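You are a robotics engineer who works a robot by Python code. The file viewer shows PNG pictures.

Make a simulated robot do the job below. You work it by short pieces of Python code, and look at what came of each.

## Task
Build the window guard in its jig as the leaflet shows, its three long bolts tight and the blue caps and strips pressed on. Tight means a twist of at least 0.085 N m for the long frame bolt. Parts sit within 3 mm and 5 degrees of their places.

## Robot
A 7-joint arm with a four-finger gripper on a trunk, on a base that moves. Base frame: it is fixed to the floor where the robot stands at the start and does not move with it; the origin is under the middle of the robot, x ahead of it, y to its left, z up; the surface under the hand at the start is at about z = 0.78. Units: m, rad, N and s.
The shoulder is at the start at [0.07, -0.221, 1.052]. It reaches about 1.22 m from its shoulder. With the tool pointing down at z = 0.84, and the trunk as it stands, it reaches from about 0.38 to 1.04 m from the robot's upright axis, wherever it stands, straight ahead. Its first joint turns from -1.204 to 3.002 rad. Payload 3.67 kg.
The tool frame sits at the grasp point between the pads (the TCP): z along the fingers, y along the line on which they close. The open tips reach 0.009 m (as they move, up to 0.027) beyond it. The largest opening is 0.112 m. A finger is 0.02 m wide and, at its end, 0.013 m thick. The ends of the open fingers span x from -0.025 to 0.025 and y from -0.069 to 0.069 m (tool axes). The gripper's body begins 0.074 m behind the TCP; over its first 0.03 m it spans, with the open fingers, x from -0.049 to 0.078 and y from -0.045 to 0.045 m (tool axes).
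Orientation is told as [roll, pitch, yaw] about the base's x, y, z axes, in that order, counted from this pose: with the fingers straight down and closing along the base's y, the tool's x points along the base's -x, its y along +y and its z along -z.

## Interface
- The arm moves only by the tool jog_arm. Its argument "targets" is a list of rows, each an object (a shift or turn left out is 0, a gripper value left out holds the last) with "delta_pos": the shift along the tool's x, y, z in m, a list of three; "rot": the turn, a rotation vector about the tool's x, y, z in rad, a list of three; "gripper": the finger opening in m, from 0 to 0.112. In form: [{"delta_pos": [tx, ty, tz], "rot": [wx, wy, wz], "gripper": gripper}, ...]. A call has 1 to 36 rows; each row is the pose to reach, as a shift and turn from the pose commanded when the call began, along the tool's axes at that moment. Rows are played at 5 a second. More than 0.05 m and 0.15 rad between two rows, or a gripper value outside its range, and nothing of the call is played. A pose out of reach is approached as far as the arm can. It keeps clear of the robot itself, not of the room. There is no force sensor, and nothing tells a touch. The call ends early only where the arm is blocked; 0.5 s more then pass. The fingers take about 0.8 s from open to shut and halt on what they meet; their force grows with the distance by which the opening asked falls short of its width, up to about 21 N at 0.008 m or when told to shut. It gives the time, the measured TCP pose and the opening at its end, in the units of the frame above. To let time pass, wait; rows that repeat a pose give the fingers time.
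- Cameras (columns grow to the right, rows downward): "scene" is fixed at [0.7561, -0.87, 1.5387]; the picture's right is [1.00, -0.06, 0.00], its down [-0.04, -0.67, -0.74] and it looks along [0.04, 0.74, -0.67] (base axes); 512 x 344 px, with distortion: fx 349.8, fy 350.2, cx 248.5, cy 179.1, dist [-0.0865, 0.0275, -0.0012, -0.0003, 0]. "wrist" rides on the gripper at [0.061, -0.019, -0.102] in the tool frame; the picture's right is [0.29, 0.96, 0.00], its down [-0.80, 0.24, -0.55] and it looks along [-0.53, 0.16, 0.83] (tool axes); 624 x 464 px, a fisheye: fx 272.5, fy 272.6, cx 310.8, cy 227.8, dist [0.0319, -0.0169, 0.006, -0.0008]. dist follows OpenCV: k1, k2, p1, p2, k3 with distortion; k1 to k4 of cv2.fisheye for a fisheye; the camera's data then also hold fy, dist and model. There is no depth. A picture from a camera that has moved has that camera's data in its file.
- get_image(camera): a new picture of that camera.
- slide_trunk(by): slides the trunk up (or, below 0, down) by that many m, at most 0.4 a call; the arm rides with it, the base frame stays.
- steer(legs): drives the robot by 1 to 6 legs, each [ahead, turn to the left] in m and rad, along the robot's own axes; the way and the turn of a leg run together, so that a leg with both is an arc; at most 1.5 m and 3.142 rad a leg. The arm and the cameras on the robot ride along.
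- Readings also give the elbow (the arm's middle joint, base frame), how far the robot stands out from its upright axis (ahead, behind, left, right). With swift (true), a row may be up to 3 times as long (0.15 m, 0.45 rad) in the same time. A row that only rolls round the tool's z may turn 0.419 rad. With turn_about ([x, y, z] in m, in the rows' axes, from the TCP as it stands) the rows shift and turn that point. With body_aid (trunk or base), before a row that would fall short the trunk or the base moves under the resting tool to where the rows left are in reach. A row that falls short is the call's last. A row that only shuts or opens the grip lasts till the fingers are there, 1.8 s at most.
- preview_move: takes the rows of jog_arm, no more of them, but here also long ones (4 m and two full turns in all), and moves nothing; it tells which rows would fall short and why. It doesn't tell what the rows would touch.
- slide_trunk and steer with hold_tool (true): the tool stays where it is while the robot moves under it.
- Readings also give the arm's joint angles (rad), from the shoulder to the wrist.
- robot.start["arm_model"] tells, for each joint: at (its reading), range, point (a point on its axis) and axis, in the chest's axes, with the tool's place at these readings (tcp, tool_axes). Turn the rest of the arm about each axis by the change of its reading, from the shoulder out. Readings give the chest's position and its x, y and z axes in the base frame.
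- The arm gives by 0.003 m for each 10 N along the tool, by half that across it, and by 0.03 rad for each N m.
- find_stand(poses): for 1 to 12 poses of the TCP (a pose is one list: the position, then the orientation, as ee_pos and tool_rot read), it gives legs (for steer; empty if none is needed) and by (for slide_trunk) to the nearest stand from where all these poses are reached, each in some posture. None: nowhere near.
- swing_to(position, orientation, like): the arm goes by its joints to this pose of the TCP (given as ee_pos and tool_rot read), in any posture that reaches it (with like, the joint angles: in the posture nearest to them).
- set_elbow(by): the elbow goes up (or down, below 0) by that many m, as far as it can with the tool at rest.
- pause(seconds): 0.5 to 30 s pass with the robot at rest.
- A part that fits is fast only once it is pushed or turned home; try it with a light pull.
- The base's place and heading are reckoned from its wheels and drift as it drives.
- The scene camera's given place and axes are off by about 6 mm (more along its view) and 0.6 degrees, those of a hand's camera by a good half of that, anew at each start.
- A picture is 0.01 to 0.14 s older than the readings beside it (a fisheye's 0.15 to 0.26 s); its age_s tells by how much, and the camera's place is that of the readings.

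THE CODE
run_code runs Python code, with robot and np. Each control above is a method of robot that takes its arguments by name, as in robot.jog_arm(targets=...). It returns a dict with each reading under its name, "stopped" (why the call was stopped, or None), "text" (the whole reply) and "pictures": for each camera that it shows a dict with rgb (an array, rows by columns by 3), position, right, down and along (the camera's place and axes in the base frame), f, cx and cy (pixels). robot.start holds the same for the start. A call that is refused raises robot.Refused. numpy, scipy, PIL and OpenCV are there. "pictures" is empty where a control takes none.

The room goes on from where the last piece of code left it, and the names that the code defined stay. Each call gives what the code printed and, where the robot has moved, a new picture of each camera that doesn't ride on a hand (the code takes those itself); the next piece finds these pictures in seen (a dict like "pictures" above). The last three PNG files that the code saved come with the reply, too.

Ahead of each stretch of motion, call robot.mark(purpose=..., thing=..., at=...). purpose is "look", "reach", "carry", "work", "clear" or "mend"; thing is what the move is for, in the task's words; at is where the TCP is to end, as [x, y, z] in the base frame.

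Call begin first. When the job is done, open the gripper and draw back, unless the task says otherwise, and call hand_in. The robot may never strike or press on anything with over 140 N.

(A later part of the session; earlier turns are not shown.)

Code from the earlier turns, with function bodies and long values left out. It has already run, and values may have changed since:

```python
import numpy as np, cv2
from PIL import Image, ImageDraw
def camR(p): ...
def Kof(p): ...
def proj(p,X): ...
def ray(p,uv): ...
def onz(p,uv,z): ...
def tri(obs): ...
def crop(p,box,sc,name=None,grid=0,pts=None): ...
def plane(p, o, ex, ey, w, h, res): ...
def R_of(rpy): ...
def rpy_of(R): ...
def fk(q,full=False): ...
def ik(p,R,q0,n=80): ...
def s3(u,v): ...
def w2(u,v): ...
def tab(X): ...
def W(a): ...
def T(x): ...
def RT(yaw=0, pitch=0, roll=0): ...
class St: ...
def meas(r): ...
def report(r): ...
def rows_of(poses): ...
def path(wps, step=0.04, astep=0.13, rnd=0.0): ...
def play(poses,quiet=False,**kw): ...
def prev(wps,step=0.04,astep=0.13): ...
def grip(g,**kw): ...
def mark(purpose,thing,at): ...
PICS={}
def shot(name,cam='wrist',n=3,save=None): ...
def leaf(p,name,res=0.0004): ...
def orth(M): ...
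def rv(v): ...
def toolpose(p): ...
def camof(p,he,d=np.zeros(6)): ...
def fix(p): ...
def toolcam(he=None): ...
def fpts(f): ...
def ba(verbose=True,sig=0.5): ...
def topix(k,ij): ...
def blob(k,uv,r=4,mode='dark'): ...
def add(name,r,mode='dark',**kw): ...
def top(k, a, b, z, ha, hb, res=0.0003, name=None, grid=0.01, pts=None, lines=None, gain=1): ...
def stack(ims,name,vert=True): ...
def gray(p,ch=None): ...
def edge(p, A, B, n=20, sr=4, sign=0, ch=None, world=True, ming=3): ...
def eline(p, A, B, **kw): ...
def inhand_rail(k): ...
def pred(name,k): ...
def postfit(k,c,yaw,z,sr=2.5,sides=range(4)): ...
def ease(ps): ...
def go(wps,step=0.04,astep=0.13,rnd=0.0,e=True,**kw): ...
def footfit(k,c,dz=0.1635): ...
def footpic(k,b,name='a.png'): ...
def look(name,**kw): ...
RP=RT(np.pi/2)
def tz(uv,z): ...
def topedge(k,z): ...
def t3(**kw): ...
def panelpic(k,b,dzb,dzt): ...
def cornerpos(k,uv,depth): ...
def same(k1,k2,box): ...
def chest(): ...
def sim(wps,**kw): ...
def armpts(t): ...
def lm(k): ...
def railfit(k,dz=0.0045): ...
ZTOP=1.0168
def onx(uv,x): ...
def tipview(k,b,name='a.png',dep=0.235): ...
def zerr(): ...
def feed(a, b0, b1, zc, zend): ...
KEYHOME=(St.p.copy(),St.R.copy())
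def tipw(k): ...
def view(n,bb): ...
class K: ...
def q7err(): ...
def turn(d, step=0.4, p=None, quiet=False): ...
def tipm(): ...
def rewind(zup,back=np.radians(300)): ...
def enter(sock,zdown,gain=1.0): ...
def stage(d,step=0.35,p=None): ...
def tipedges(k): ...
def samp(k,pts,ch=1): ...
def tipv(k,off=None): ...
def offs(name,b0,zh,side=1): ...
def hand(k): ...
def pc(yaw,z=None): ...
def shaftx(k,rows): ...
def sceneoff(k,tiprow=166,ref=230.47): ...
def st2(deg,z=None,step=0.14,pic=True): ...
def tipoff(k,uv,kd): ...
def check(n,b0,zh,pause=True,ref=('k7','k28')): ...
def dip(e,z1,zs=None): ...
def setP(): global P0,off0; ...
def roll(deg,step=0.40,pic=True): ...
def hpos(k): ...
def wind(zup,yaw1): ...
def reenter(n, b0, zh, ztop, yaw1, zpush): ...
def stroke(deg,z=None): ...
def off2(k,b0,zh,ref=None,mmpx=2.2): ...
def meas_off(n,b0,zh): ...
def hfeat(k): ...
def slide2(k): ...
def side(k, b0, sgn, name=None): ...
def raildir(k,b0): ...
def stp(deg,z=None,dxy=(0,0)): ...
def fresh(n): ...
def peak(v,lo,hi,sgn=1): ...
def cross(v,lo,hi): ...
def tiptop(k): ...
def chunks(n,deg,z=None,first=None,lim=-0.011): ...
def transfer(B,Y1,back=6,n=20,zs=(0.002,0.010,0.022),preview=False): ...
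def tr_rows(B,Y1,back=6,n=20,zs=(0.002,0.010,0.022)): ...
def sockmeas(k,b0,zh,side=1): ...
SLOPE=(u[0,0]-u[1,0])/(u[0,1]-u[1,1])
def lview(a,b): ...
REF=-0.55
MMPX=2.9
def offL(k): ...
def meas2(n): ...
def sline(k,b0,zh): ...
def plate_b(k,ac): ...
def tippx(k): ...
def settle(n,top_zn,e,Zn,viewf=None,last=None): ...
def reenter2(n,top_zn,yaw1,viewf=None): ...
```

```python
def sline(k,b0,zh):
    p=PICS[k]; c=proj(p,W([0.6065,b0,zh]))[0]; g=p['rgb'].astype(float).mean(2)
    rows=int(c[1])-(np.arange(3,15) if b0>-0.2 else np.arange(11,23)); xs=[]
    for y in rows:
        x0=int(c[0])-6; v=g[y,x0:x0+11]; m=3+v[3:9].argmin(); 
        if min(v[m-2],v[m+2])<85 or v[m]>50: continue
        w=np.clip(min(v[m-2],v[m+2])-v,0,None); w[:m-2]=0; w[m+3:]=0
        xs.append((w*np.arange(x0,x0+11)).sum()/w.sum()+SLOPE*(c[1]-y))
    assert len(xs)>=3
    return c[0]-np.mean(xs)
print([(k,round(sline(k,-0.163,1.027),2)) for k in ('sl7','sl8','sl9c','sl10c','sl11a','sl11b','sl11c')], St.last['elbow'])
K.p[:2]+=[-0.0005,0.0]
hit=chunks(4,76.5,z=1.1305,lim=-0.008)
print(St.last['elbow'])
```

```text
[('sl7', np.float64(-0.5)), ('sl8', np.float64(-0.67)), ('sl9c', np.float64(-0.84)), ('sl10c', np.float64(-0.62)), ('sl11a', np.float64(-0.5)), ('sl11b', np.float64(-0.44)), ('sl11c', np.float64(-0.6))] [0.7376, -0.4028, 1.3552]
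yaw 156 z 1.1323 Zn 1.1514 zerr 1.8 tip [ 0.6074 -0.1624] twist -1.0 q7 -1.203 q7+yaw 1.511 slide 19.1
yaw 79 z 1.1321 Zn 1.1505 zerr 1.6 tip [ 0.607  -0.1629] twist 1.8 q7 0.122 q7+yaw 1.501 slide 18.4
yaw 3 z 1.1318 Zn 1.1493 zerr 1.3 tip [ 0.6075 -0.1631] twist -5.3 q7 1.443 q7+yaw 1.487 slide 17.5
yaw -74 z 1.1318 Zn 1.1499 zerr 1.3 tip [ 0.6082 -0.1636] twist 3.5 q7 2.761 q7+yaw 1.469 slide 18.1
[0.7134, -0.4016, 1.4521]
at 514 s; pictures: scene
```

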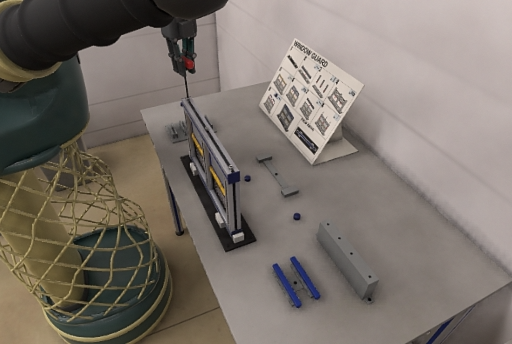

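```python
e,dp=reenter2('l12',1.1553,K.yaw+np.radians(306),lview); print(St.last['elbow'])
```

```text
l12a off mm [0.13 0.1 ] tiptop 141.2 z 1.1416 Zn 1.1604 zerr -0.4 slide 18.8 axis [ 0.6066 -0.1621]
  l12c off mm [-0.44 -1.19] tiptop 141.0 z 1.1353 Zn 1.1541 zerr 3.3 slide 18.8 axis [ 0.6072 -0.1618]
  depth below top mm 1.2
[0.7441, -0.4009, 1.3476]
at 520 s; pictures: scene, c1.png
```

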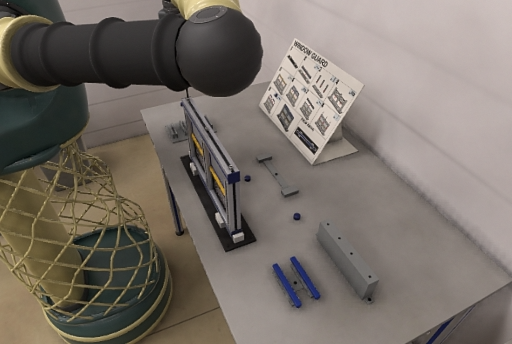

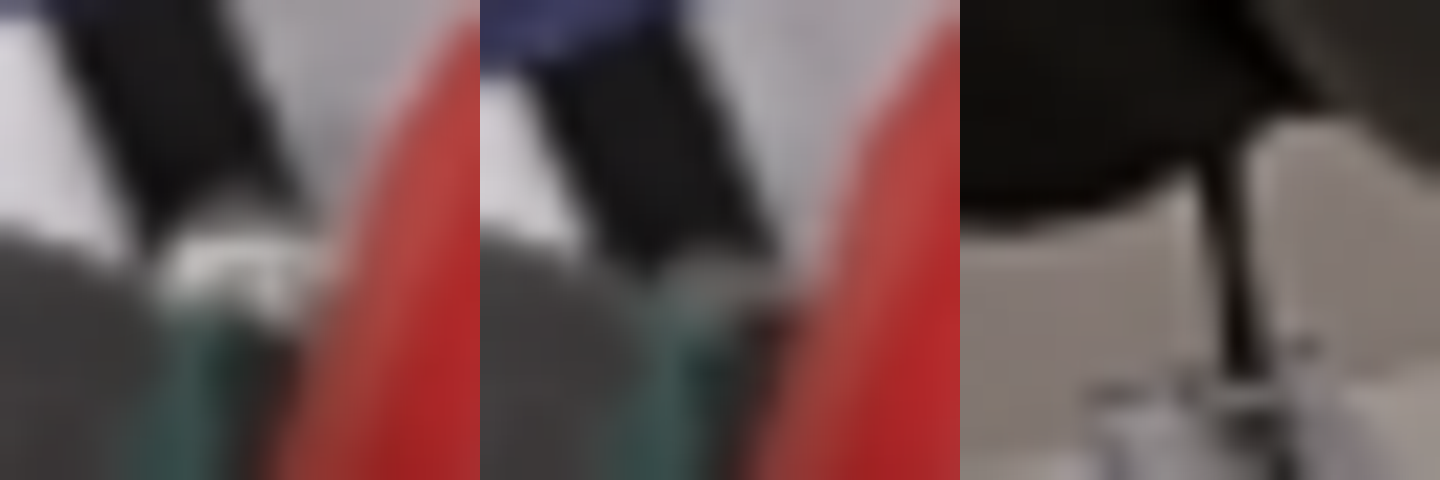

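```python
p=K.p+[0,0,0.0072]; q=p+[-0.0003,-0.0011,0]
play([[W(p),RT(K.yaw),0.0],[W(q),RT(K.yaw),0.0]],quiet=True); K.p=q
e,Zn=meas2('l13a')
e,dp=settle('l13',1.1550,e,Zn,lview,'l13a')
```

```text
l13a off mm [ 0.45 -0.96] tiptop 140.8 z 1.1407 Zn 1.1595 zerr 1.5 slide 18.8 axis [ 0.6063 -0.1619]
  l13b off mm [ 0.1  -0.15] tiptop 140.5 z 1.1365 Zn 1.1553 zerr -0.7 slide 18.8 axis [ 0.6062 -0.1632]
  l13c off mm [0.11 0.66] tiptop 141.4 z 1.1350 Zn 1.1538 zerr 3.3 slide 18.8 axis [ 0.6071 -0.1629]
  depth below top mm 1.2
at 524 s; pictures: scene, c1.png
```

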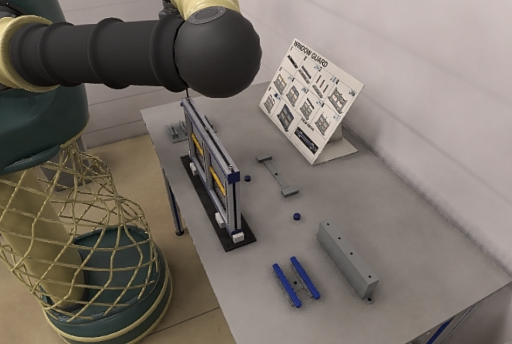

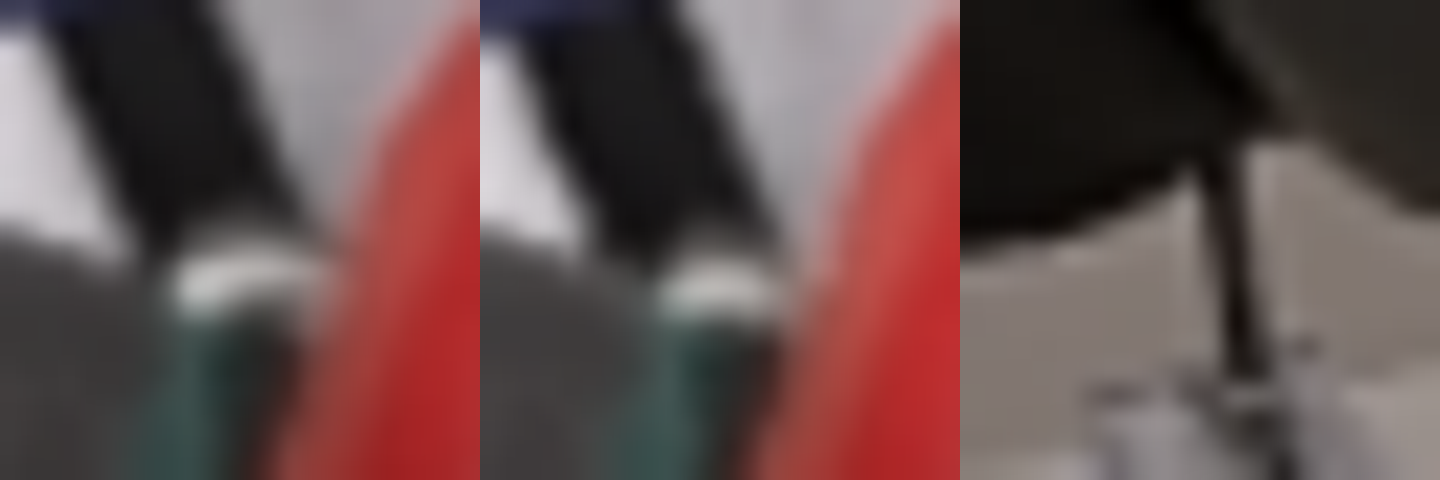

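```python
for i in range(10):
    z=meas(St.last)[0][2]
    stroke(30.6,max(1.1288,min(K.p[2],z-0.0028)))
    if q7err()<-0.0085: break
crop(PICS['kk'],(298,126,322,150),20,'c1.png')
```

```text
yaw 201 z 1.1313 Zn 1.1501 zerr -0.4 tip [ 0.6068 -0.1635] twist 0.9 q7 -2.000 q7+yaw 1.515 slide 18.8
yaw 171 z 1.1323 Zn 1.1513 zerr 3.5 tip [ 0.6064 -0.1648] twist 3.8 q7 -1.471 q7+yaw 1.510 slide 19.0
yaw 140 z 1.1317 Zn 1.1509 zerr 2.9 tip [ 0.6063 -0.1641] twist -2.0 q7 -0.942 q7+yaw 1.505 slide 19.2
yaw 110 z 1.1315 Zn 1.1506 zerr 2.7 tip [ 0.6065 -0.164 ] twist -2.1 q7 -0.408 q7+yaw 1.505 slide 19.1
yaw 79 z 1.1314 Zn 1.1506 zerr 2.6 tip [ 0.6073 -0.164 ] twist -4.2 q7 0.119 q7+yaw 1.498 slide 19.2
yaw 48 z 1.1312 Zn 1.1498 zerr 2.4 tip [ 0.6067 -0.1638] twist -2.3 q7 0.648 q7+yaw 1.493 slide 18.6
yaw 18 z 1.1311 Zn 1.1496 zerr 2.3 tip [ 0.6061 -0.1633] twist 1.7 q7 1.180 q7+yaw 1.491 slide 18.5
yaw -13 z 1.1309 Zn 1.1492 zerr 2.1 tip [ 0.6063 -0.1627] twist 5.6 q7 1.710 q7+yaw 1.487 slide 18.3
yaw -43 z 1.1308 Zn 1.1495 zerr 2.0 tip [ 0.6065 -0.1624] twist 2.5 q7 2.236 q7+yaw 1.479 slide 18.7
yaw -74 z 1.1307 Zn 1.1496 zerr 1.9 tip [ 0.6064 -0.1623] twist -1.5 q7 2.763 q7+yaw 1.471 slide 18.9
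at 532 s; pictures: scene, c1.png
```

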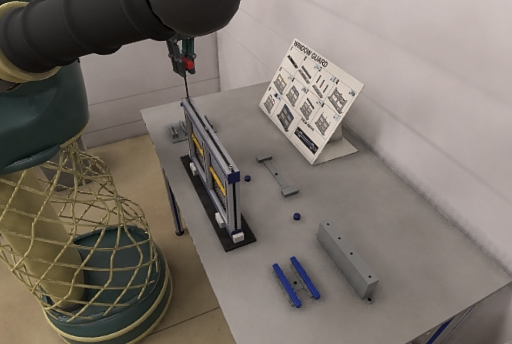

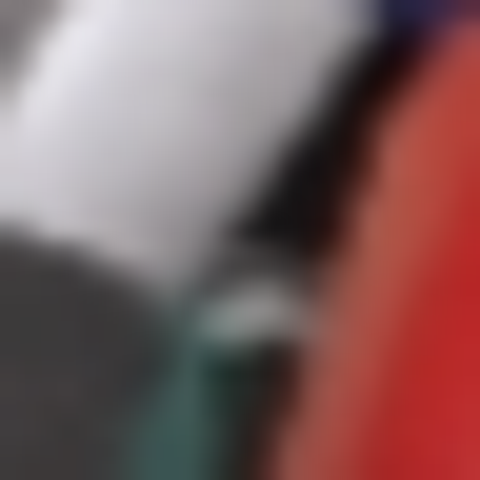

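```python
def offL(k):
    p=PICS[k]; t,R=toolpose(p); kd=0.132-hpos(k)/1000
    s=sockmeas(k,-0.163,1.025); s[1]=plate_b(k,s[0])-0.0148; s[0]+=0.0002
    tip=T(onz(p,(310.5,tippx(k)+2.6),t[2]-kd))
    up=T(R@np.array([0.96,-0.29,0]))[:2]; up/=np.linalg.norm(up)
    try: el=(sline('s'+k,-0.163,1.027)-REF)*MMPX/1000
    except AssertionError: print('  (wrist only)'); return s-tip[:2]
    return np.linalg.solve(np.array([up,[0.934,-0.356]]),[(s-tip[:2])@up,el])
OFF=offL
e,dp=reenter2('l14',1.1545,K.yaw+np.radians(304),lview); print(St.last['elbow'])
```

```text
(wrist only)
  l14a off mm [0.03 2.89] tiptop 142.2 z 1.1395 Zn 1.1590 zerr -0.9 slide 19.5 axis [ 0.6061 -0.1639]
  (wrist only)
  l14b off mm [-0.22 -0.55] tiptop 142.1 z 1.1378 Zn 1.1572 zerr -0.6 slide 19.4 axis [ 0.6084 -0.1622]
  (wrist only)
  l14c off mm [0.23 0.8 ] tiptop 142.6 z 1.1307 Zn 1.1501 zerr 0.1 slide 19.4 axis [ 0.6083 -0.1626]
  depth below top mm 4.4
[0.7434, -0.4026, 1.3369]
at 539 s; pictures: scene, c1.png
```

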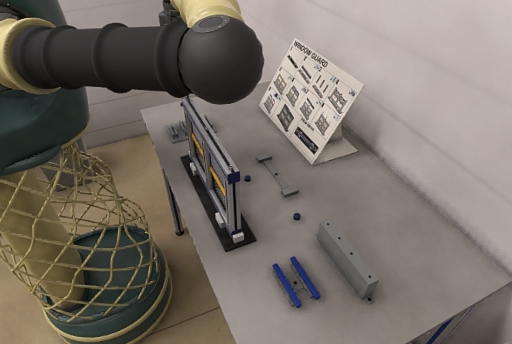

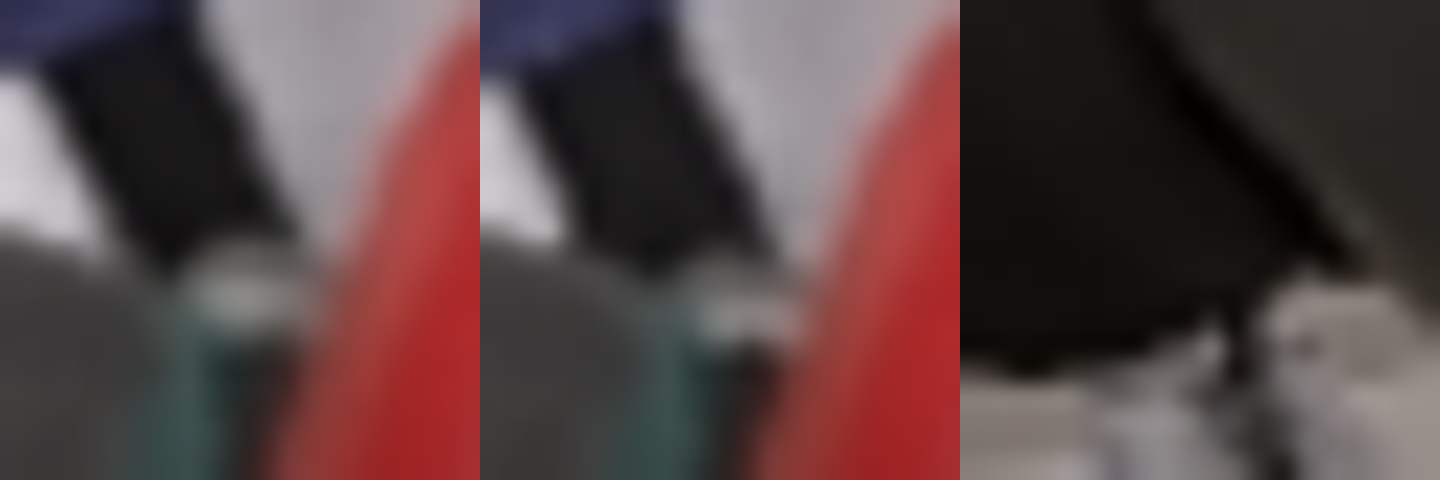

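```python
K.p[:2]+=[-0.0008,-0.0008]
def tighten(n,z,deg=28):
    for i in range(n):
        stroke(deg,z if i==0 else None)
        if q7err()<-0.0085:
            if q7err()>-0.014 and St.last['joint angles'][6]<2.72: stroke(12)
            if q7err()<-0.012: return True
    return False
hit=tighten(11,1.1275)
print(hit)
if hit:
    St.last=robot.pause(seconds=0.5); print('twist held',q7err(),St.last['finger_gap'])
```

```text
yaw 202 z 1.1316 Zn 1.1509 zerr 4.1 tip [ 0.6077 -0.1626] twist -3.6 q7 -2.005 q7+yaw 1.521 slide 19.3
yaw 174 z 1.1315 Zn 1.1510 zerr 4.0 tip [ 0.6079 -0.1628] twist -3.3 q7 -1.520 q7+yaw 1.517 slide 19.5
yaw 146 z 1.1309 Zn 1.1509 zerr 3.4 tip [ 0.6065 -0.163 ] twist -0.8 q7 -1.028 q7+yaw 1.520 slide 20.0
yaw 118 z 1.1308 Zn 1.1505 zerr 3.3 tip [ 0.6063 -0.1628] twist -0.5 q7 -0.541 q7+yaw 1.518 slide 19.7
yaw 90 z 1.1306 Zn 1.1501 zerr 3.1 tip [ 0.6059 -0.1631] twist -1.2 q7 -0.061 q7+yaw 1.510 slide 19.5
yaw 62 z 1.1305 Zn 1.1498 zerr 3.0 tip [ 0.6063 -0.1629] twist -7.9 q7 0.421 q7+yaw 1.503 slide 19.3
yaw 34 z 1.1304 Zn 1.1493 zerr 2.9 tip [ 0.6059 -0.1626] twist -14.6 q7 0.895 q7+yaw 1.488 slide 18.9
True
twist held -0.01459203000834869 0.0173
at 546 s; pictures: scene
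```

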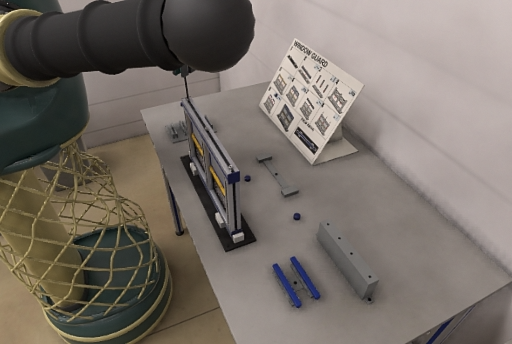

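```python
ps=PICS['s18']; u=proj(ps,np.array([W([0.6065,-0.503,1.023]),W([0.6065,-0.503,1.07])])); SLOPE=(u[0,0]-u[1,0])/(u[0,1]-u[1,1]); print(SLOPE)
refs=[round(sline(k,-0.503,1.023),2) for k in ('s7','s13','s18','s20','s22','s29','s32','s33')]; print(refs)
REF=float(np.median(refs)); MMPX=1.9
def offR(k):
    p=PICS[k]; t,R=toolpose(p); kd=0.132-hpos(k)/1000
    s=sockmeas(k,-0.503,1.0228)+[0.0002,-0.0003]
    tip=T(onz(p,(310.5,tippx(k)+2.6),t[2]-kd))
    up=T(R@np.array([0.96,-0.29,0]))[:2]; up/=np.linalg.norm(up)
    print('   wrist',((s-tip[:2])*1000).round(2),'sock',s)
    try: el=(sline('s'+k,-0.503,1.023)-REF)*MMPX/1000
    except AssertionError: print('  (wrist only)'); return s-tip[:2]
    print('   scene %.2f'%(el*1000))
    A=np.array([up,[0.934,-0.356],np.array([up[1],-up[0]])*0.5]); bb=np.array([(s-tip[:2])@up,el,(s-tip[:2])@A[2]])
    return np.linalg.lstsq(A,bb,rcond=None)[0]
OFF=offR
B=np.array([0.6082,-0.5028,1.150]); Y1=np.radians(197)
rows,txt=tr_rows(B,Y1,back=4,n=16,zs=(0.003,0.012,0.026)); print(txt)
if 'would fall short' not in txt:
    mark('carry','hex key',B)
    play(rows,swift=True); K.yaw=Y1; K.p=B
    e,Zn=meas2('r10')
    def rview(a,b):
        ims=[crop(PICS[k],(298,126,322,150),20) for k in (a,b)]; ims.append(crop(PICS['s'+b],(220,150,240,170),24)); stack(ims,'c1.png',vert=False)
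    rview('l14b','r10')
```

```text
0.04868219272441174
[np.float64(-0.06), np.float64(-0.4), np.float64(-0.17), np.float64(-0.24), np.float64(-0.1), np.float64(-0.41), np.float64(-0.14), np.float64(-0.19)]
every row is in reach
t 550.6 stop None pos(T) [ 0.605  -0.5032  1.1488] err mm [-3.2 -0.4 -1.2] rot err mrad [ 2.4 -4.5  0.9] gap 0.0167 q [1.984, 1.637, 1.408, 2.3, -1.424, -1.772, -2.758] trunk [-0.718, 0.122]
   wrist [ 0.55 -0.41] sock [ 0.6081 -0.5038]
   scene 1.04
  r10 off mm [ 0.77 -0.64] tiptop 141.2 z 1.1492 Zn 1.1689 zerr -0.8 slide 19.7 axis [ 0.606  -0.5026]
at 551 s; pictures: scene, c1.png
```

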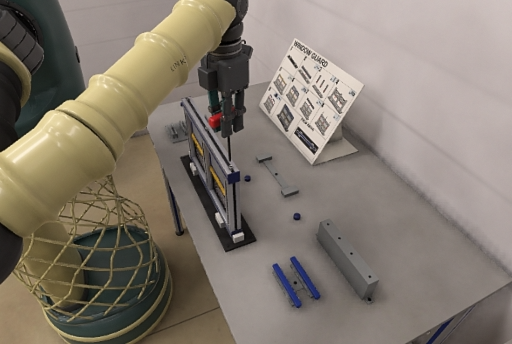

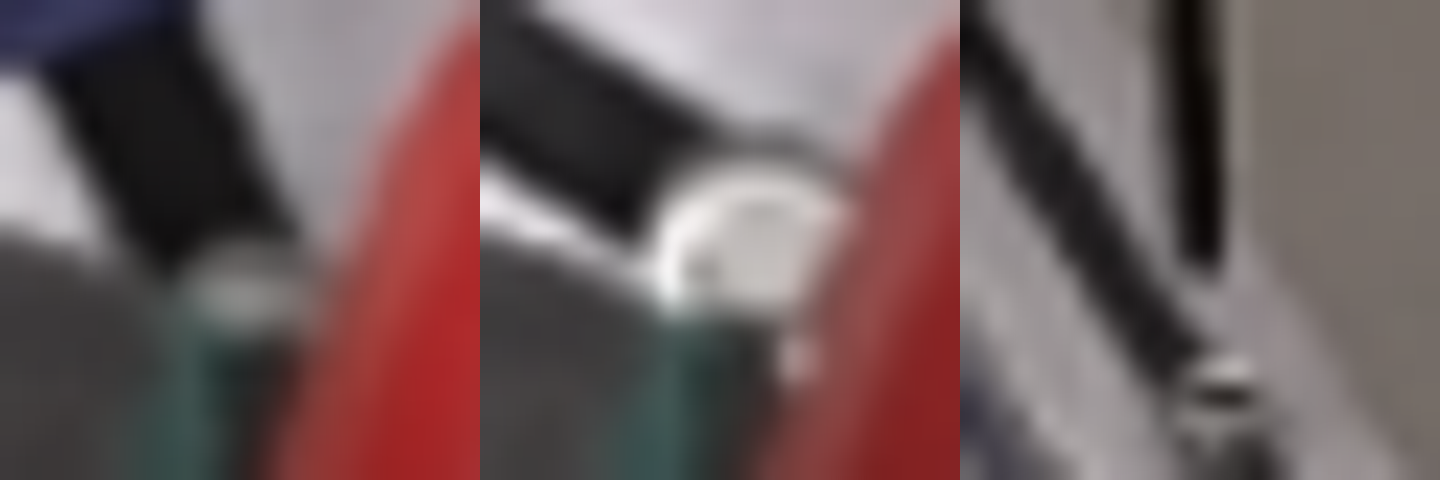

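```python
mark('work','right long bolt',[0.608,-0.503,1.129])
p=K.p.copy(); p[:2]+=e*0.7; p[2]=1.1546-0.0197+0.0035
go([(p,RT(K.yaw),0.0)],step=0.02,quiet=True); K.p=p
e,Zn=meas2('r11a')
e,dp=settle('r11',1.1546,e,Zn,rview,'r11a')
```

```text
wrist [-0.31 -0.56] sock [ 0.6074 -0.503 ]
   scene -0.04
  r11a off mm [-0.28 -0.59] tiptop 141.5 z 1.1367 Zn 1.1564 zerr -1.7 slide 19.7 axis [ 0.6068 -0.5024]
   wrist [ 0.13 -0.04] sock [ 0.6082 -0.502 ]
   scene 0.07
  r11c off mm [ 0.09 -0.  ] tiptop 141.5 z 1.1336 Zn 1.1533 zerr 3.2 slide 19.7 axis [ 0.6071 -0.5021]
  depth below top mm 1.3
at 554 s; pictures: scene, c1.png
```

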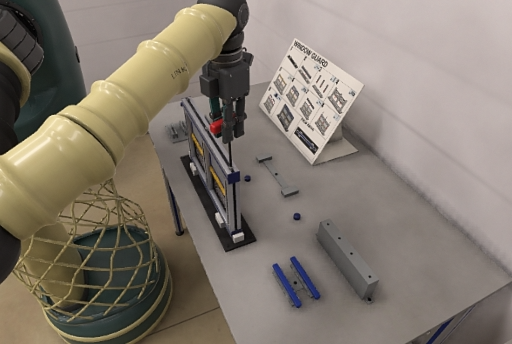

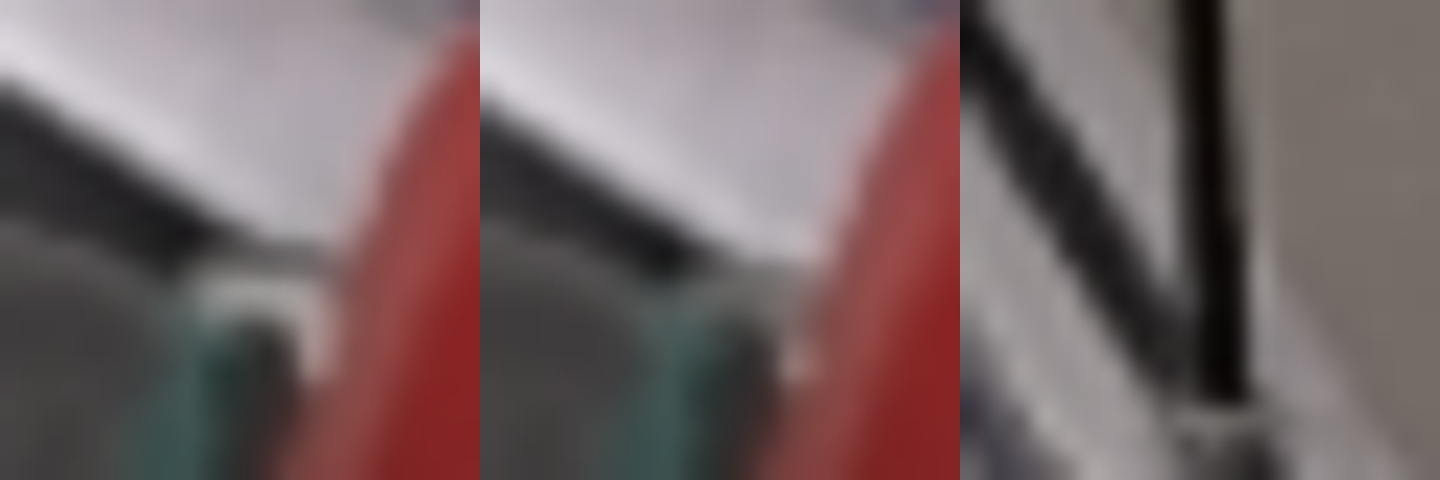

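```python
def seek_tighten(n,zmin,deg=28):
    for i in range(n):
        z=meas(St.last)[0][2]
        stroke(deg,max(zmin,min(K.p[2],z-0.0028)))
        if q7err()<-0.0085:
            if q7err()>-0.014 and St.last['joint angles'][6]<2.72: stroke(14)
            if q7err()<-0.012: return True
        if St.last['joint angles'][6]>2.42: break
    return False
K.p[:2]+=[0.0002,-0.0005]
hit=seek_tighten(11,1.1262); print(hit)
if hit:
    St.last=robot.pause(seconds=0.5); print('twist held',q7err(),St.last['finger_gap'])
crop(PICS['kk'],(298,126,322,150),20,'c1.png')
```

```text
yaw 169 z 1.1335 Zn 1.1530 zerr 3.1 tip [ 0.6072 -0.5026] twist -4.6 q7 -2.278 q7+yaw 0.672 slide 19.5
yaw 141 z 1.1348 Zn 1.1543 zerr 4.4 tip [ 0.6071 -0.5024] twist -1.1 q7 -1.784 q7+yaw 0.677 slide 19.5
yaw 113 z 1.1347 Zn 1.1547 zerr 4.3 tip [ 0.607  -0.5026] twist -2.8 q7 -1.297 q7+yaw 0.675 slide 20.0
yaw 85 z 1.1307 Zn 1.1504 zerr 0.3 tip [ 0.6065 -0.5031] twist -1.5 q7 -0.812 q7+yaw 0.672 slide 19.7
yaw 57 z 1.1299 Zn 1.1493 zerr 2.0 tip [ 0.6073 -0.503 ] twist -9.2 q7 -0.328 q7+yaw 0.667 slide 19.4
yaw 43 z 1.1300 Zn 1.1493 zerr 2.1 tip [ 0.6083 -0.5029] twist -16.5 q7 -0.093 q7+yaw 0.657 slide 19.3
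True
twist held -0.016503381746750086 0.0172
at 559 s; pictures: scene, c1.png
```

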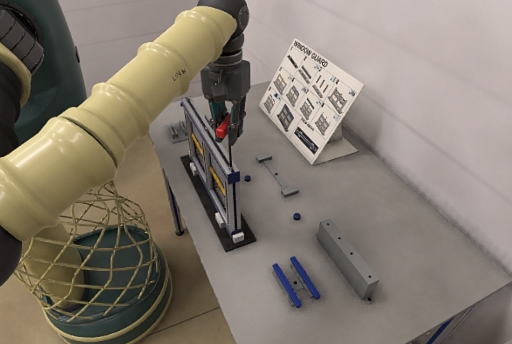

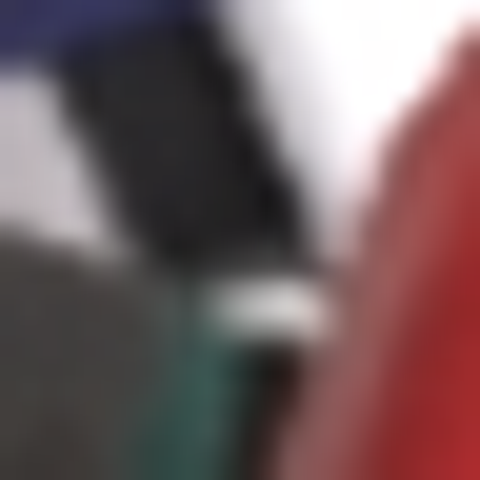

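```python
print(KEYHOME if 'KEYHOME' in globals() else None)
y=K.yaw+np.radians(4); p=K.p.copy()
wps=[(p+[0,0,0.002],RT(y),0.0),(p+[0,0,0.035],RT(y),0.0),([0.68,-0.60,1.15],RT(np.radians(62)),0.0),([0.8185,-0.7945,1.04],RP,0.0),([0.8188,-0.7948,0.982],RP,0.0)]
sim(wps); prev(wps)
```

```text
(array([ 1.0486, -0.4513,  0.909 ]), array([[ 0.356 , -0.9345,  0.    ],
       [-0.9345, -0.356 ,  0.    ],
       [ 0.    ,  0.    , -1.    ]]))
q [ 1.7857  1.3777  1.1684  1.3794 -1.4933 -1.3913 -1.584 ] elbow [ 0.3465 -0.752   1.2864] forearm clearance {'postL': np.float64(0.399), 'postM': np.float64(0.3), 'postR': np.float64(0.257)}
every row is in reach
at 559 s; pictures: scene
```

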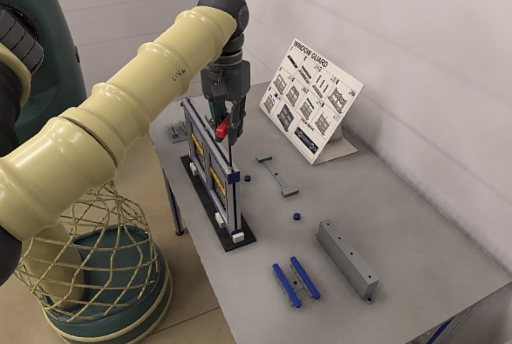

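```python
mark('carry','hex key',[0.8188,-0.7948,0.891])
play([[W(p),RT(y),0.0],[W(p+[0,0,0.004]),RT(y),0.0],[W(p+[0,0,0.014]),RT(y),0.0]],quiet=True)
go(wps[1:],rnd=0.03)
look('kh1',n=10); shot('skh1','scene',10)
t,R=toolpose(PICS['kh1']); kd=0.132-hpos('kh1')/1000; print(hpos('kh1'),tippx('kh1'),T(t+R@np.array([0,0,kd])))
print(PICS['kh1']['rgb'][128:148,304:318,1])
ch=proj(PICS['skh1'],W([0.818,-0.794,0.8485]))[0]
a=crop(PICS['kh1'],(292,118,332,152),16); b=crop(PICS['skh1'],(int(ch[0])-14,int(ch[1])-22,int(ch[0])+14,int(ch[1])+8),18); stack([a,b],'c1.png',vert=False)
crop(PICS['kh1'],(0,0,624,464),2,'c2.png')
```

```text
t 564.7 stop None pos(T) [ 0.8161 -0.7942  0.9836] err mm [-2.7  0.6  1.6] rot err mrad [-2.  -4.  -3.8] gap 0.0168 q [1.815, 1.391, 1.168, 1.447, -1.529, -1.412, -1.522] trunk [-0.721, 0.119]
19.5 142.3923076923077 [ 0.8173 -0.7941  0.8713]
[[154 156 157 158 158 158 158 159 161 161 162 162 163 163]
 [156 156 157 158 159 159 159 159 161 161 162 162 163 164]
 [157 157 158 160 160 160 159 160 162 162 163 163 163 162]
 [158 158 160 161 161 161 161 162 162 163 163 164 163 157]
 [159 160 162 161 160 159 161 164 164 163 163 163 160 146]
 [160 161 161 145 129 122 134 155 164 164 164 162 152 127]
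 [162 159 144 107  81  72  86 115 141 160 165 160 142 106]
 [162 148 107  65  47  43  47  64 100 150 165 159 136  96]
 [162 136  73  44  42  42  42  42  71 140 163 154 128  93]
 [165 135  66  42  43  42  41  38  62 132 158 141 109  92]
 [161 137  74  42  40  40  37  38  71 137 158 134  98  89]
 [121 132 106  65  46  44  48  64 110 150 155 127  95  90]
 [ 77  98 108 100  82  83  96 118 150 161 141 112  92  90]
 [ 53  67  86  94  94 105 126 148 166 162 130  99  90  90]
 [ 47  54  64  68  80  92 103 114 124 136 116  94  90  86]
 [ 48  52  58  61  67  65  56  49  57  93  98  93  90  79]
 [ 48  52  57  62  69  60  43  29  35  73  88  92  88  70]
 [ 49  53  56  61  70  62  44  31  37  72  87  91  85  64]
 [ 53  56  56  61  70  58  40  34  48  80  90  88  79  57]
 [ 54  55  56  61  72  59  38  34  52  82  90  85  70  52]]
at 565 s; pictures: scene, c1.png, c2.png
```

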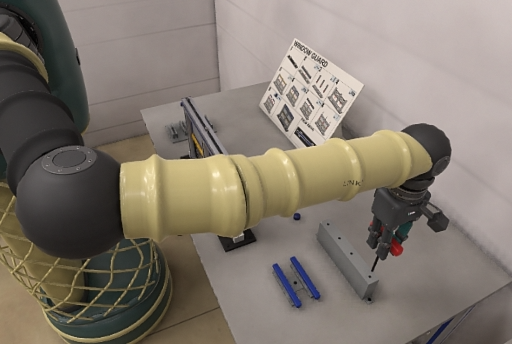

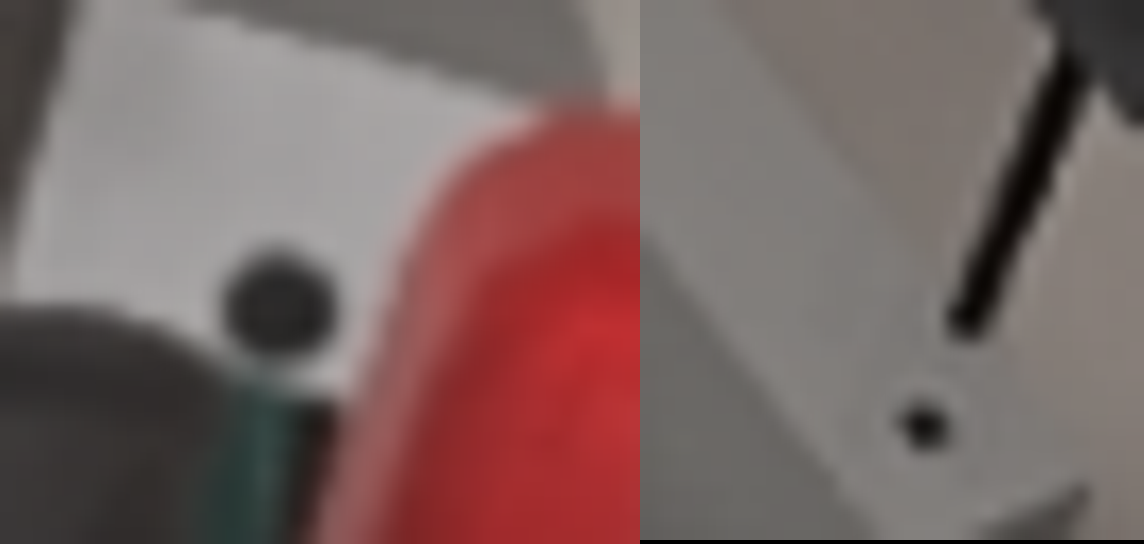

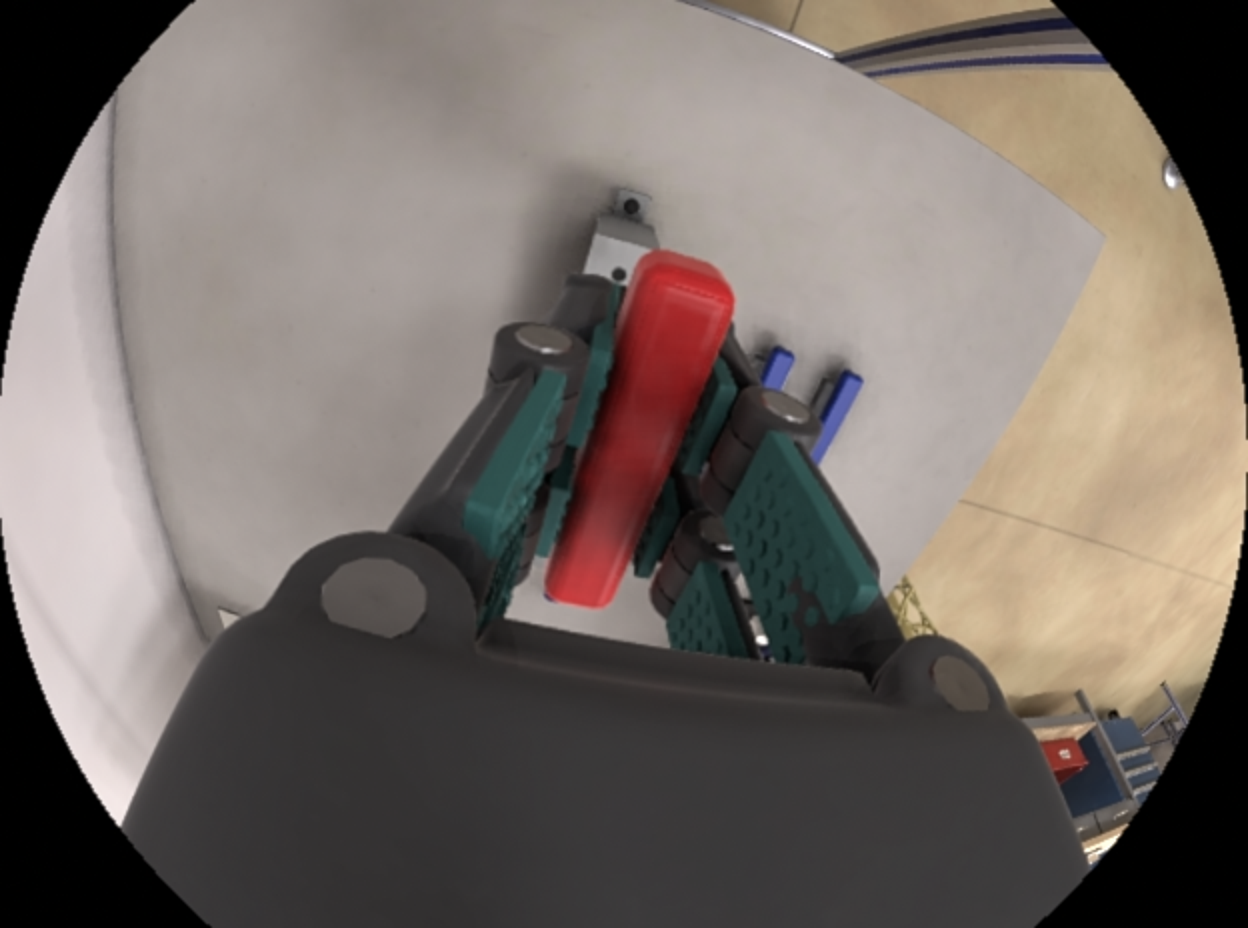

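```python
def holeoff(k,sk):
    p=PICS[k]; t,R=toolpose(p); kd=0.132-hpos(k)/1000
    ps=PICS[sk]; g=ps['rgb'].astype(float).mean(2)
    return t,R,kd
hole=T(onz(PICS['kh1'],(309.0,136.6),0.8485)); tip=T(onz(PICS['kh1'],(310.6,145.0),t[2]-kd)); print(hole,tip,(hole-tip)*1000)
x0,y0=int(ch[0])-14,int(ch[1])-22
hs=blob('skh1',(x0+283/18-0.5,y0+425/18-0.5),r=3); ts=(x0+328/18-0.5,y0+321/18-0.5)
print(hs,T(onz(PICS['skh1'],hs,0.8485)),T(onz(PICS['skh1'],ts,tip[2])),t3(kh1=(309.0,136.6),skh1=hs),t3(kh1=(310.6,145.0),skh1=ts))
```

```text
[ 0.8185 -0.794   0.8485] [ 0.8168 -0.7933  0.8713] [  1.6924  -0.7463 -22.8189]
[369.3719 276.3836] [ 0.8198 -0.796   0.8485] [ 0.8203 -0.795   0.8713] (array([ 0.8188, -0.7955,  0.85  ]), [array([ 0.1, -1.2]), array([-0.3, -0.4])]) (array([ 0.8174, -0.7957,  0.8758]), [array([ 0.1, -1.4]), array([-0.3, -0.4])])
at 565 s; pictures: none, as the robot has not moved
```

```python
K.p=T(St.p)+[0.0014,-0.0004,-0.0195]; K.yaw=np.pi/2
go([(K.p,RP,0.0)],step=0.02,quiet=True)
def hview(k):
    look(k,n=8); shot('s'+k,'scene',10); t,R=toolpose(PICS[k]); kd=0.132-hpos(k)/1000
    print('tip z',t[2]-kd,'tiptop',tippx(k),'zerr',zerr(),tipm()); print(PICS[k]['rgb'][134:148,304:318,1])
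    a=crop(PICS[k],(298,126,322,150),22); b=crop(PICS['s'+k],(int(ch[0])-10,int(ch[1])-14,int(ch[0])+12,int(ch[1])+6),26,pts=None)
    d=ImageDraw.Draw(b); x=(hs[0]+0.5-(int(ch[0])-10))*26; y_=(hs[1]+0.5-(int(ch[1])-14))*26; d.ellipse([x-3,y_-3,x+3,y_+3],fill=(0,255,0))
    stack([a,b],'c1.png',vert=False)
hview('kh2')
```

```text
tip z 0.8506102353198972 tiptop 141.7 zerr -0.00019999999999997797 [ 0.8192 -0.7943  0.8373]
[[128 130 134 139 140 142 146 150 152 153 154 151 137 105]
 [125 126 128 132 133 136 141 146 148 152 153 148 130  96]
 [125 125 126 127 126 130 136 139 143 148 150 142 121  93]
 [125 124 125 123 124 126 131 136 139 146 148 132 105  90]
 [123 124 122 118 122 126 129 134 139 146 145 124  96  89]
 [ 97 112 120 119 124 127 130 136 140 145 139 116  93  89]
 [ 68  84 100 110 119 125 129 133 136 138 125 105  91  90]
 [ 51  61  74  83  93 103 110 109  97  94  96  94  90  89]
 [ 46  52  59  59  66  74  76  69  50  52  74  90  91  86]
 [ 46  50  54  56  61  58  48  35  30  53  77  90  89  78]
 [ 47  50  54  58  66  59  42  29  33  68  84  90  87  68]
 [ 48  52  54  58  69  61  43  29  35  70  85  89  84  62]
 [ 52  54  54  57  68  58  39  32  45  76  86  85  76  56]
 [ 54  54  54  59  70  58  37  31  49  78  87  82  68  50]]
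at 567 s; pictures: scene, c1.png
```

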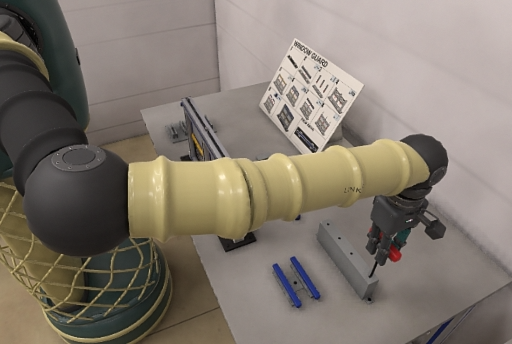

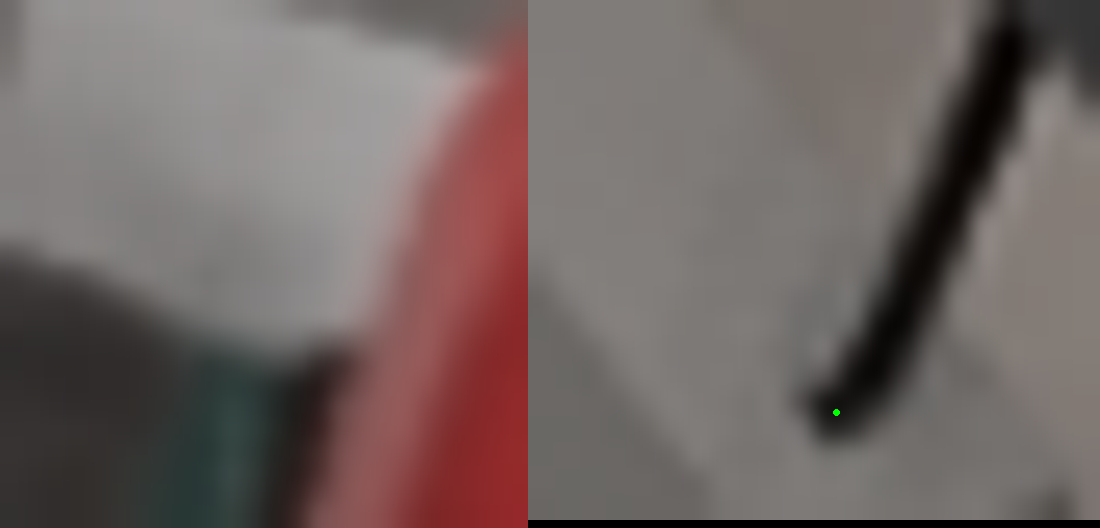

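```python
K.p=K.p+[-0.0015,0.0003,0]
play([[W(K.p),RP,0.0]],quiet=True)
hview('kh3')
```

```text
tip z 0.8509193682360232 tiptop 140.74285714285713 zerr 0.0016999999999999238 [ 0.8184 -0.7933  0.8392]
[[128 130 133 138 139 141 145 148 150 152 153 150 135 104]
 [125 126 128 131 132 135 140 145 147 150 151 145 128  94]
 [124 125 127 127 127 129 135 140 144 149 149 142 120  91]
 [124 124 125 123 122 124 131 139 142 146 146 130 104  90]
 [123 124 121 117 121 124 130 138 141 145 143 123  95  88]
 [ 96 112 120 118 123 125 127 131 138 144 138 117  92  89]
 [ 66  83  99 110 118 116 109 106 113 127 122 105  91  89]
 [ 49  60  72  83  92  87  76  71  76  92  98  94  90  88]
 [ 45  51  57  59  65  61  50  42  43  62  80  90  90  84]
 [ 44  49  54  56  60  57  44  30  32  60  81  90  88  77]
 [ 46  49  53  58  66  59  43  29  34  68  85  89  86  68]
 [ 47  50  54  58  68  59  42  30  36  69  84  88  83  61]
 [ 51  53  54  58  67  56  38  31  45  76  86  86  77  56]
 [ 53  54  54  58  70  57  36  31  49  78  87  82  69  50]]
at 568 s; pictures: scene, c1.png
```

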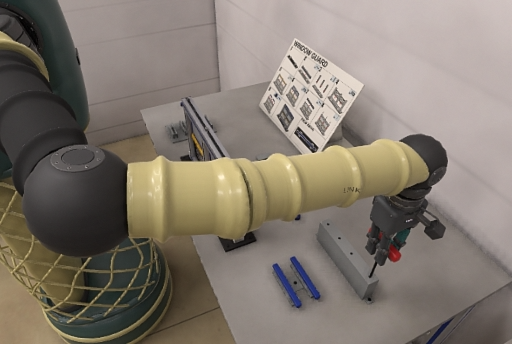

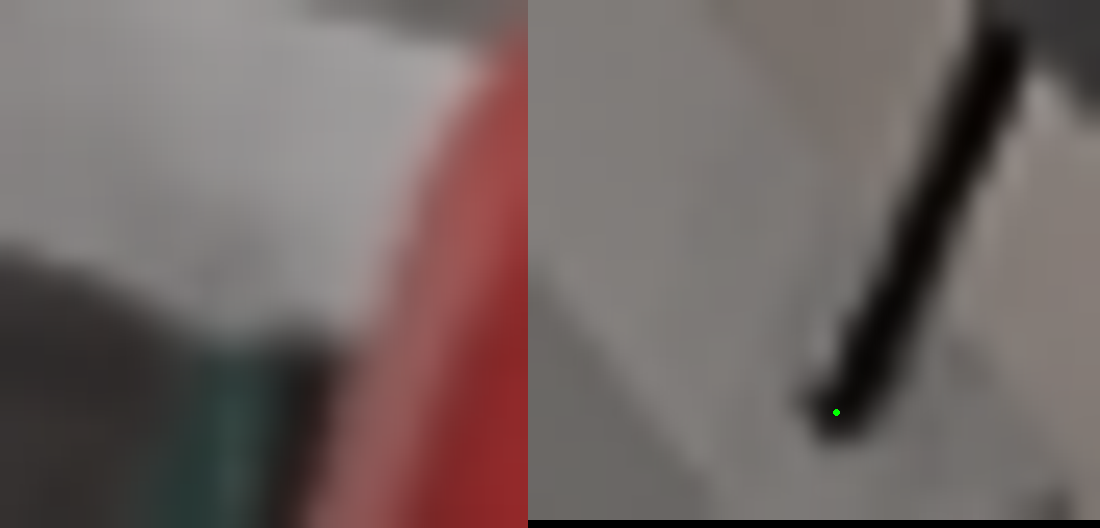

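```python
K.p=K.p+[-0.0002,0,-0.008]
r=play([[W(K.p+[0,0,0.005]),RP,0.0],[W(K.p+[0,0,0.0025]),RP,0.0],[W(K.p),RP,0.0]])
if zerr()<0.003:
    K.p[2]=0.8945
    go([(K.p,RP,0.0)],step=0.015)
    look('kh4',n=4); print(hpos('kh4'),zerr()); crop(PICS['kh4'],(0,0,624,464),1.6,'c1.png')
```

```text
t 569.1 stop None pos(T) [ 0.8177 -0.7924  0.9589] err mm [-0.8  2.5  4.4] rot err mrad [-9.  -5.  -3.8] gap 0.0168 q [1.787, 1.377, 1.14, 1.422, -1.52, -1.358, -1.534] trunk [-0.721, 0.119]
at 569 s; pictures: scene
```

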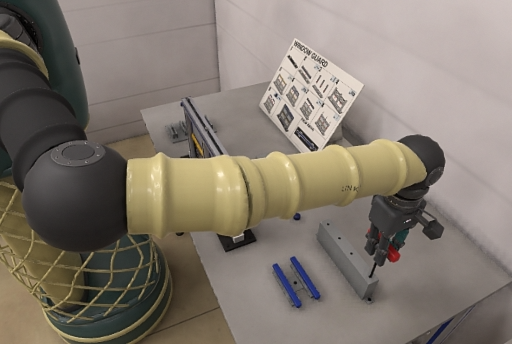

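```python
hview('kh4'); print(hpos('kh4')); report(St.last)
```

```text
tip z 0.8454357156139873 tiptop 139.4431818181818 zerr 0.0022999999999999687 [ 0.8171 -0.7909  0.8318]
[[124 125 127 130 131 135 140 142 143 145 148 148 140 118]
 [122 121 121 121 120 125 132 137 139 141 144 144 132 103]
 [120 117 115 113 112 117 126 134 136 138 139 138 124  94]
 [118 113 111 106 105 111 120 130 135 136 135 130 117  91]
 [117 115 112 106 105 111 117 122 134 140 135 122 103  90]
 [ 94 107 112 108 107 107 102  98 119 132 131 116  96  89]
 [ 67  82  95 102 105  95  72  54  67  87 106 107  94  90]
 [ 51  61  74  82  83  69  47  27  30  47  79  95  93  90]
 [ 47  54  62  64  62  54  40  28  26  32  66  91  93  90]
 [ 47  52  58  62  64  61  48  32  28  37  70  92  93  85]
 [ 48  52  58  63  70  65  49  32  31  51  77  92  90  76]
 [ 51  54  59  63  71  66  49  31  35  69  88  92  87  69]
 [ 53  55  58  63  71  63  44  28  36  76  90  91  84  63]
 [ 55  56  58  64  74  64  43  30  46  79  90  88  77  55]]
19.2
t 569.6 stop None pos(T) [ 0.8169 -0.7898  0.9568] err mm [-1.6  5.1  2.3] rot err mrad [-9.  -2.  -2.8] gap 0.0168 q [1.777, 1.375, 1.138, 1.401, -1.503, -1.347, -1.557] trunk [-0.721, 0.119]
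at 570 s; pictures: scene, c1.png
```

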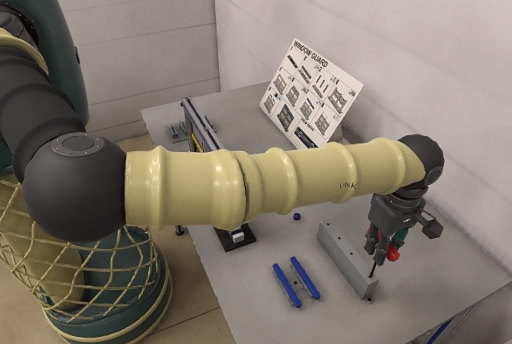

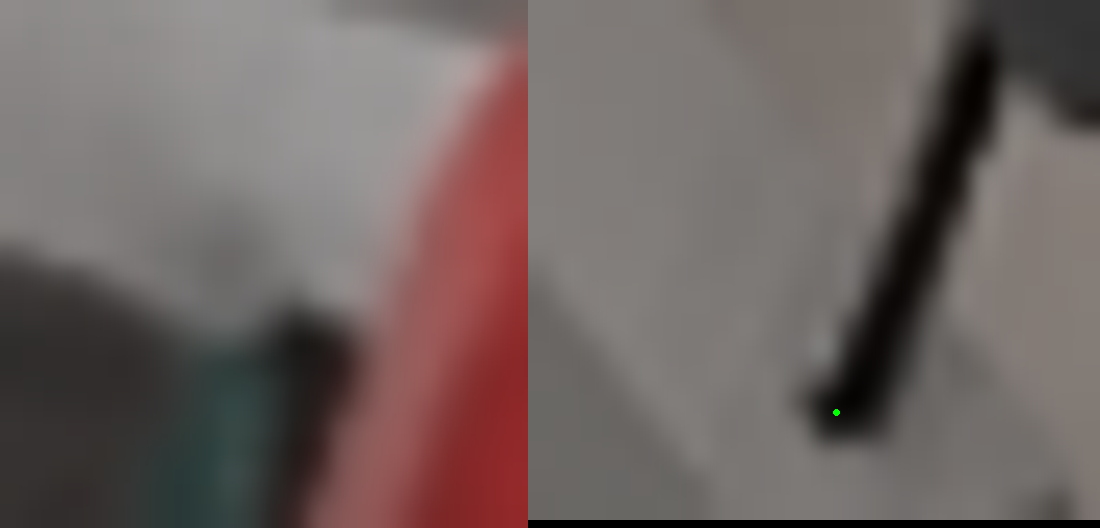

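```python
mark('mend','hex key',[0.818,-0.7945,0.968])
K.p[2]=0.9675
play([[W(K.p-[0,0,0.005]),RP,0.0],[W(K.p),RP,0.0]])
hview('kh5'); print(hpos('kh5')); report(St.last)
def sshaft(k,hs):
    g=PICS[k]['rgb'].astype(float).mean(2); xs=[];rows=np.arange(int(hs[1])-13,int(hs[1])-4)
    for y in rows:
        x0=int(hs[0])-1; v=g[y,x0:x0+12]; m=v.argmin(); w=np.clip(min(v[max(m-3,0)],v[min(m+3,11)])-v,0,None); w[:max(m-3,0)]=0; w[m+4:]=0
        xs.append((w*np.arange(x0,x0+12)).sum()/w.sum())
    f=np.polyfit(rows,xs,1); return np.polyval(f,hs[1])-hs[0],f[0]
for k in ('skh2','skh3','skh4','skh5'): print(k,sshaft(k,hs))
u=proj(PICS['skh5'],np.array([W([0.8185,-0.794,0.8485]),W([0.8185,-0.794,0.8885]),W([0.8195,-0.794,0.8485]),W([0.8185,-0.793,0.8485])])); print(u-u[0])
```

```text
t 571.3 stop None pos(T) [ 0.8166 -0.7928  0.9689] err mm [-1.9  2.1  1.4] rot err mrad [ 1.   1.  -2.8] gap 0.0168 q [1.815, 1.384, 1.143, 1.447, -1.522, -1.389, -1.518] trunk [-0.721, 0.119]
tip z 0.857759398709415 tiptop 134.96875 zerr 0.0029000000000000137 [ 0.8181 -0.7906  0.8454]
[[148 147 146 146 138 132 126 122 124 143 159 163 152 124]
 [149 147 145 138 113  94  83  74  77 109 144 161 145 107]
 [149 148 145 125  82  55  48  44  46  68 118 150 137  97]
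 [153 151 142 102  63  48  46  44  42  56  98 131 129  95]
 [153 156 144  91  56  48  48  47  45  53  85 110 111  93]
 [116 140 145 100  63  53  52  49  45  50  80 101 100  93]
 [ 75  99 116 104  72  56  49  41  36  42  80 102  99  94]
 [ 53  66  83  86  68  56  47  35  30  36  74  99  98  94]
 [ 48  54  64  64  62  59  49  34  30  34  68  92  96  93]
 [ 48  53  59  62  66  65  52  35  29  39  70  93  96  90]
 [ 50  54  58  62  71  67  50  32  31  52  79  94  93  82]
 [ 52  54  58  62  72  67  50  31  35  72  90  96  91  73]
 [ 55  57  58  61  71  64  45  29  37  73  90  94  88  66]
 [ 55  56  57  63  74  64  43  31  48  78  91  91  81  59]]
19.1
t 571.9 stop None pos(T) [ 0.8182 -0.7906  0.9704] err mm [-0.3  4.3  2.9] rot err mrad [ 0.   1.  -2.8] gap 0.0168 q [1.813, 1.384, 1.143, 1.445, -1.522, -1.389, -1.518] trunk [-0.721, 0.119]
skh2 (np.float64(0.8475676033173158), np.float64(-0.4160220776255959))
skh3 (np.float64(0.3523079961654503), np.float64(-0.4310851117695388))
skh4 (np.float64(0.7888585515411819), np.float64(-0.35344035110151895))
skh5 (np.float64(0.026758080746958512), np.float64(-0.37645030315782474))
[[ 0.      0.    ]
 [ 4.3478 -9.9981]
 [ 0.3525 -0.1639]
 [-0.2736 -0.3465]]
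at 572 s; pictures: scene, c1.png
```

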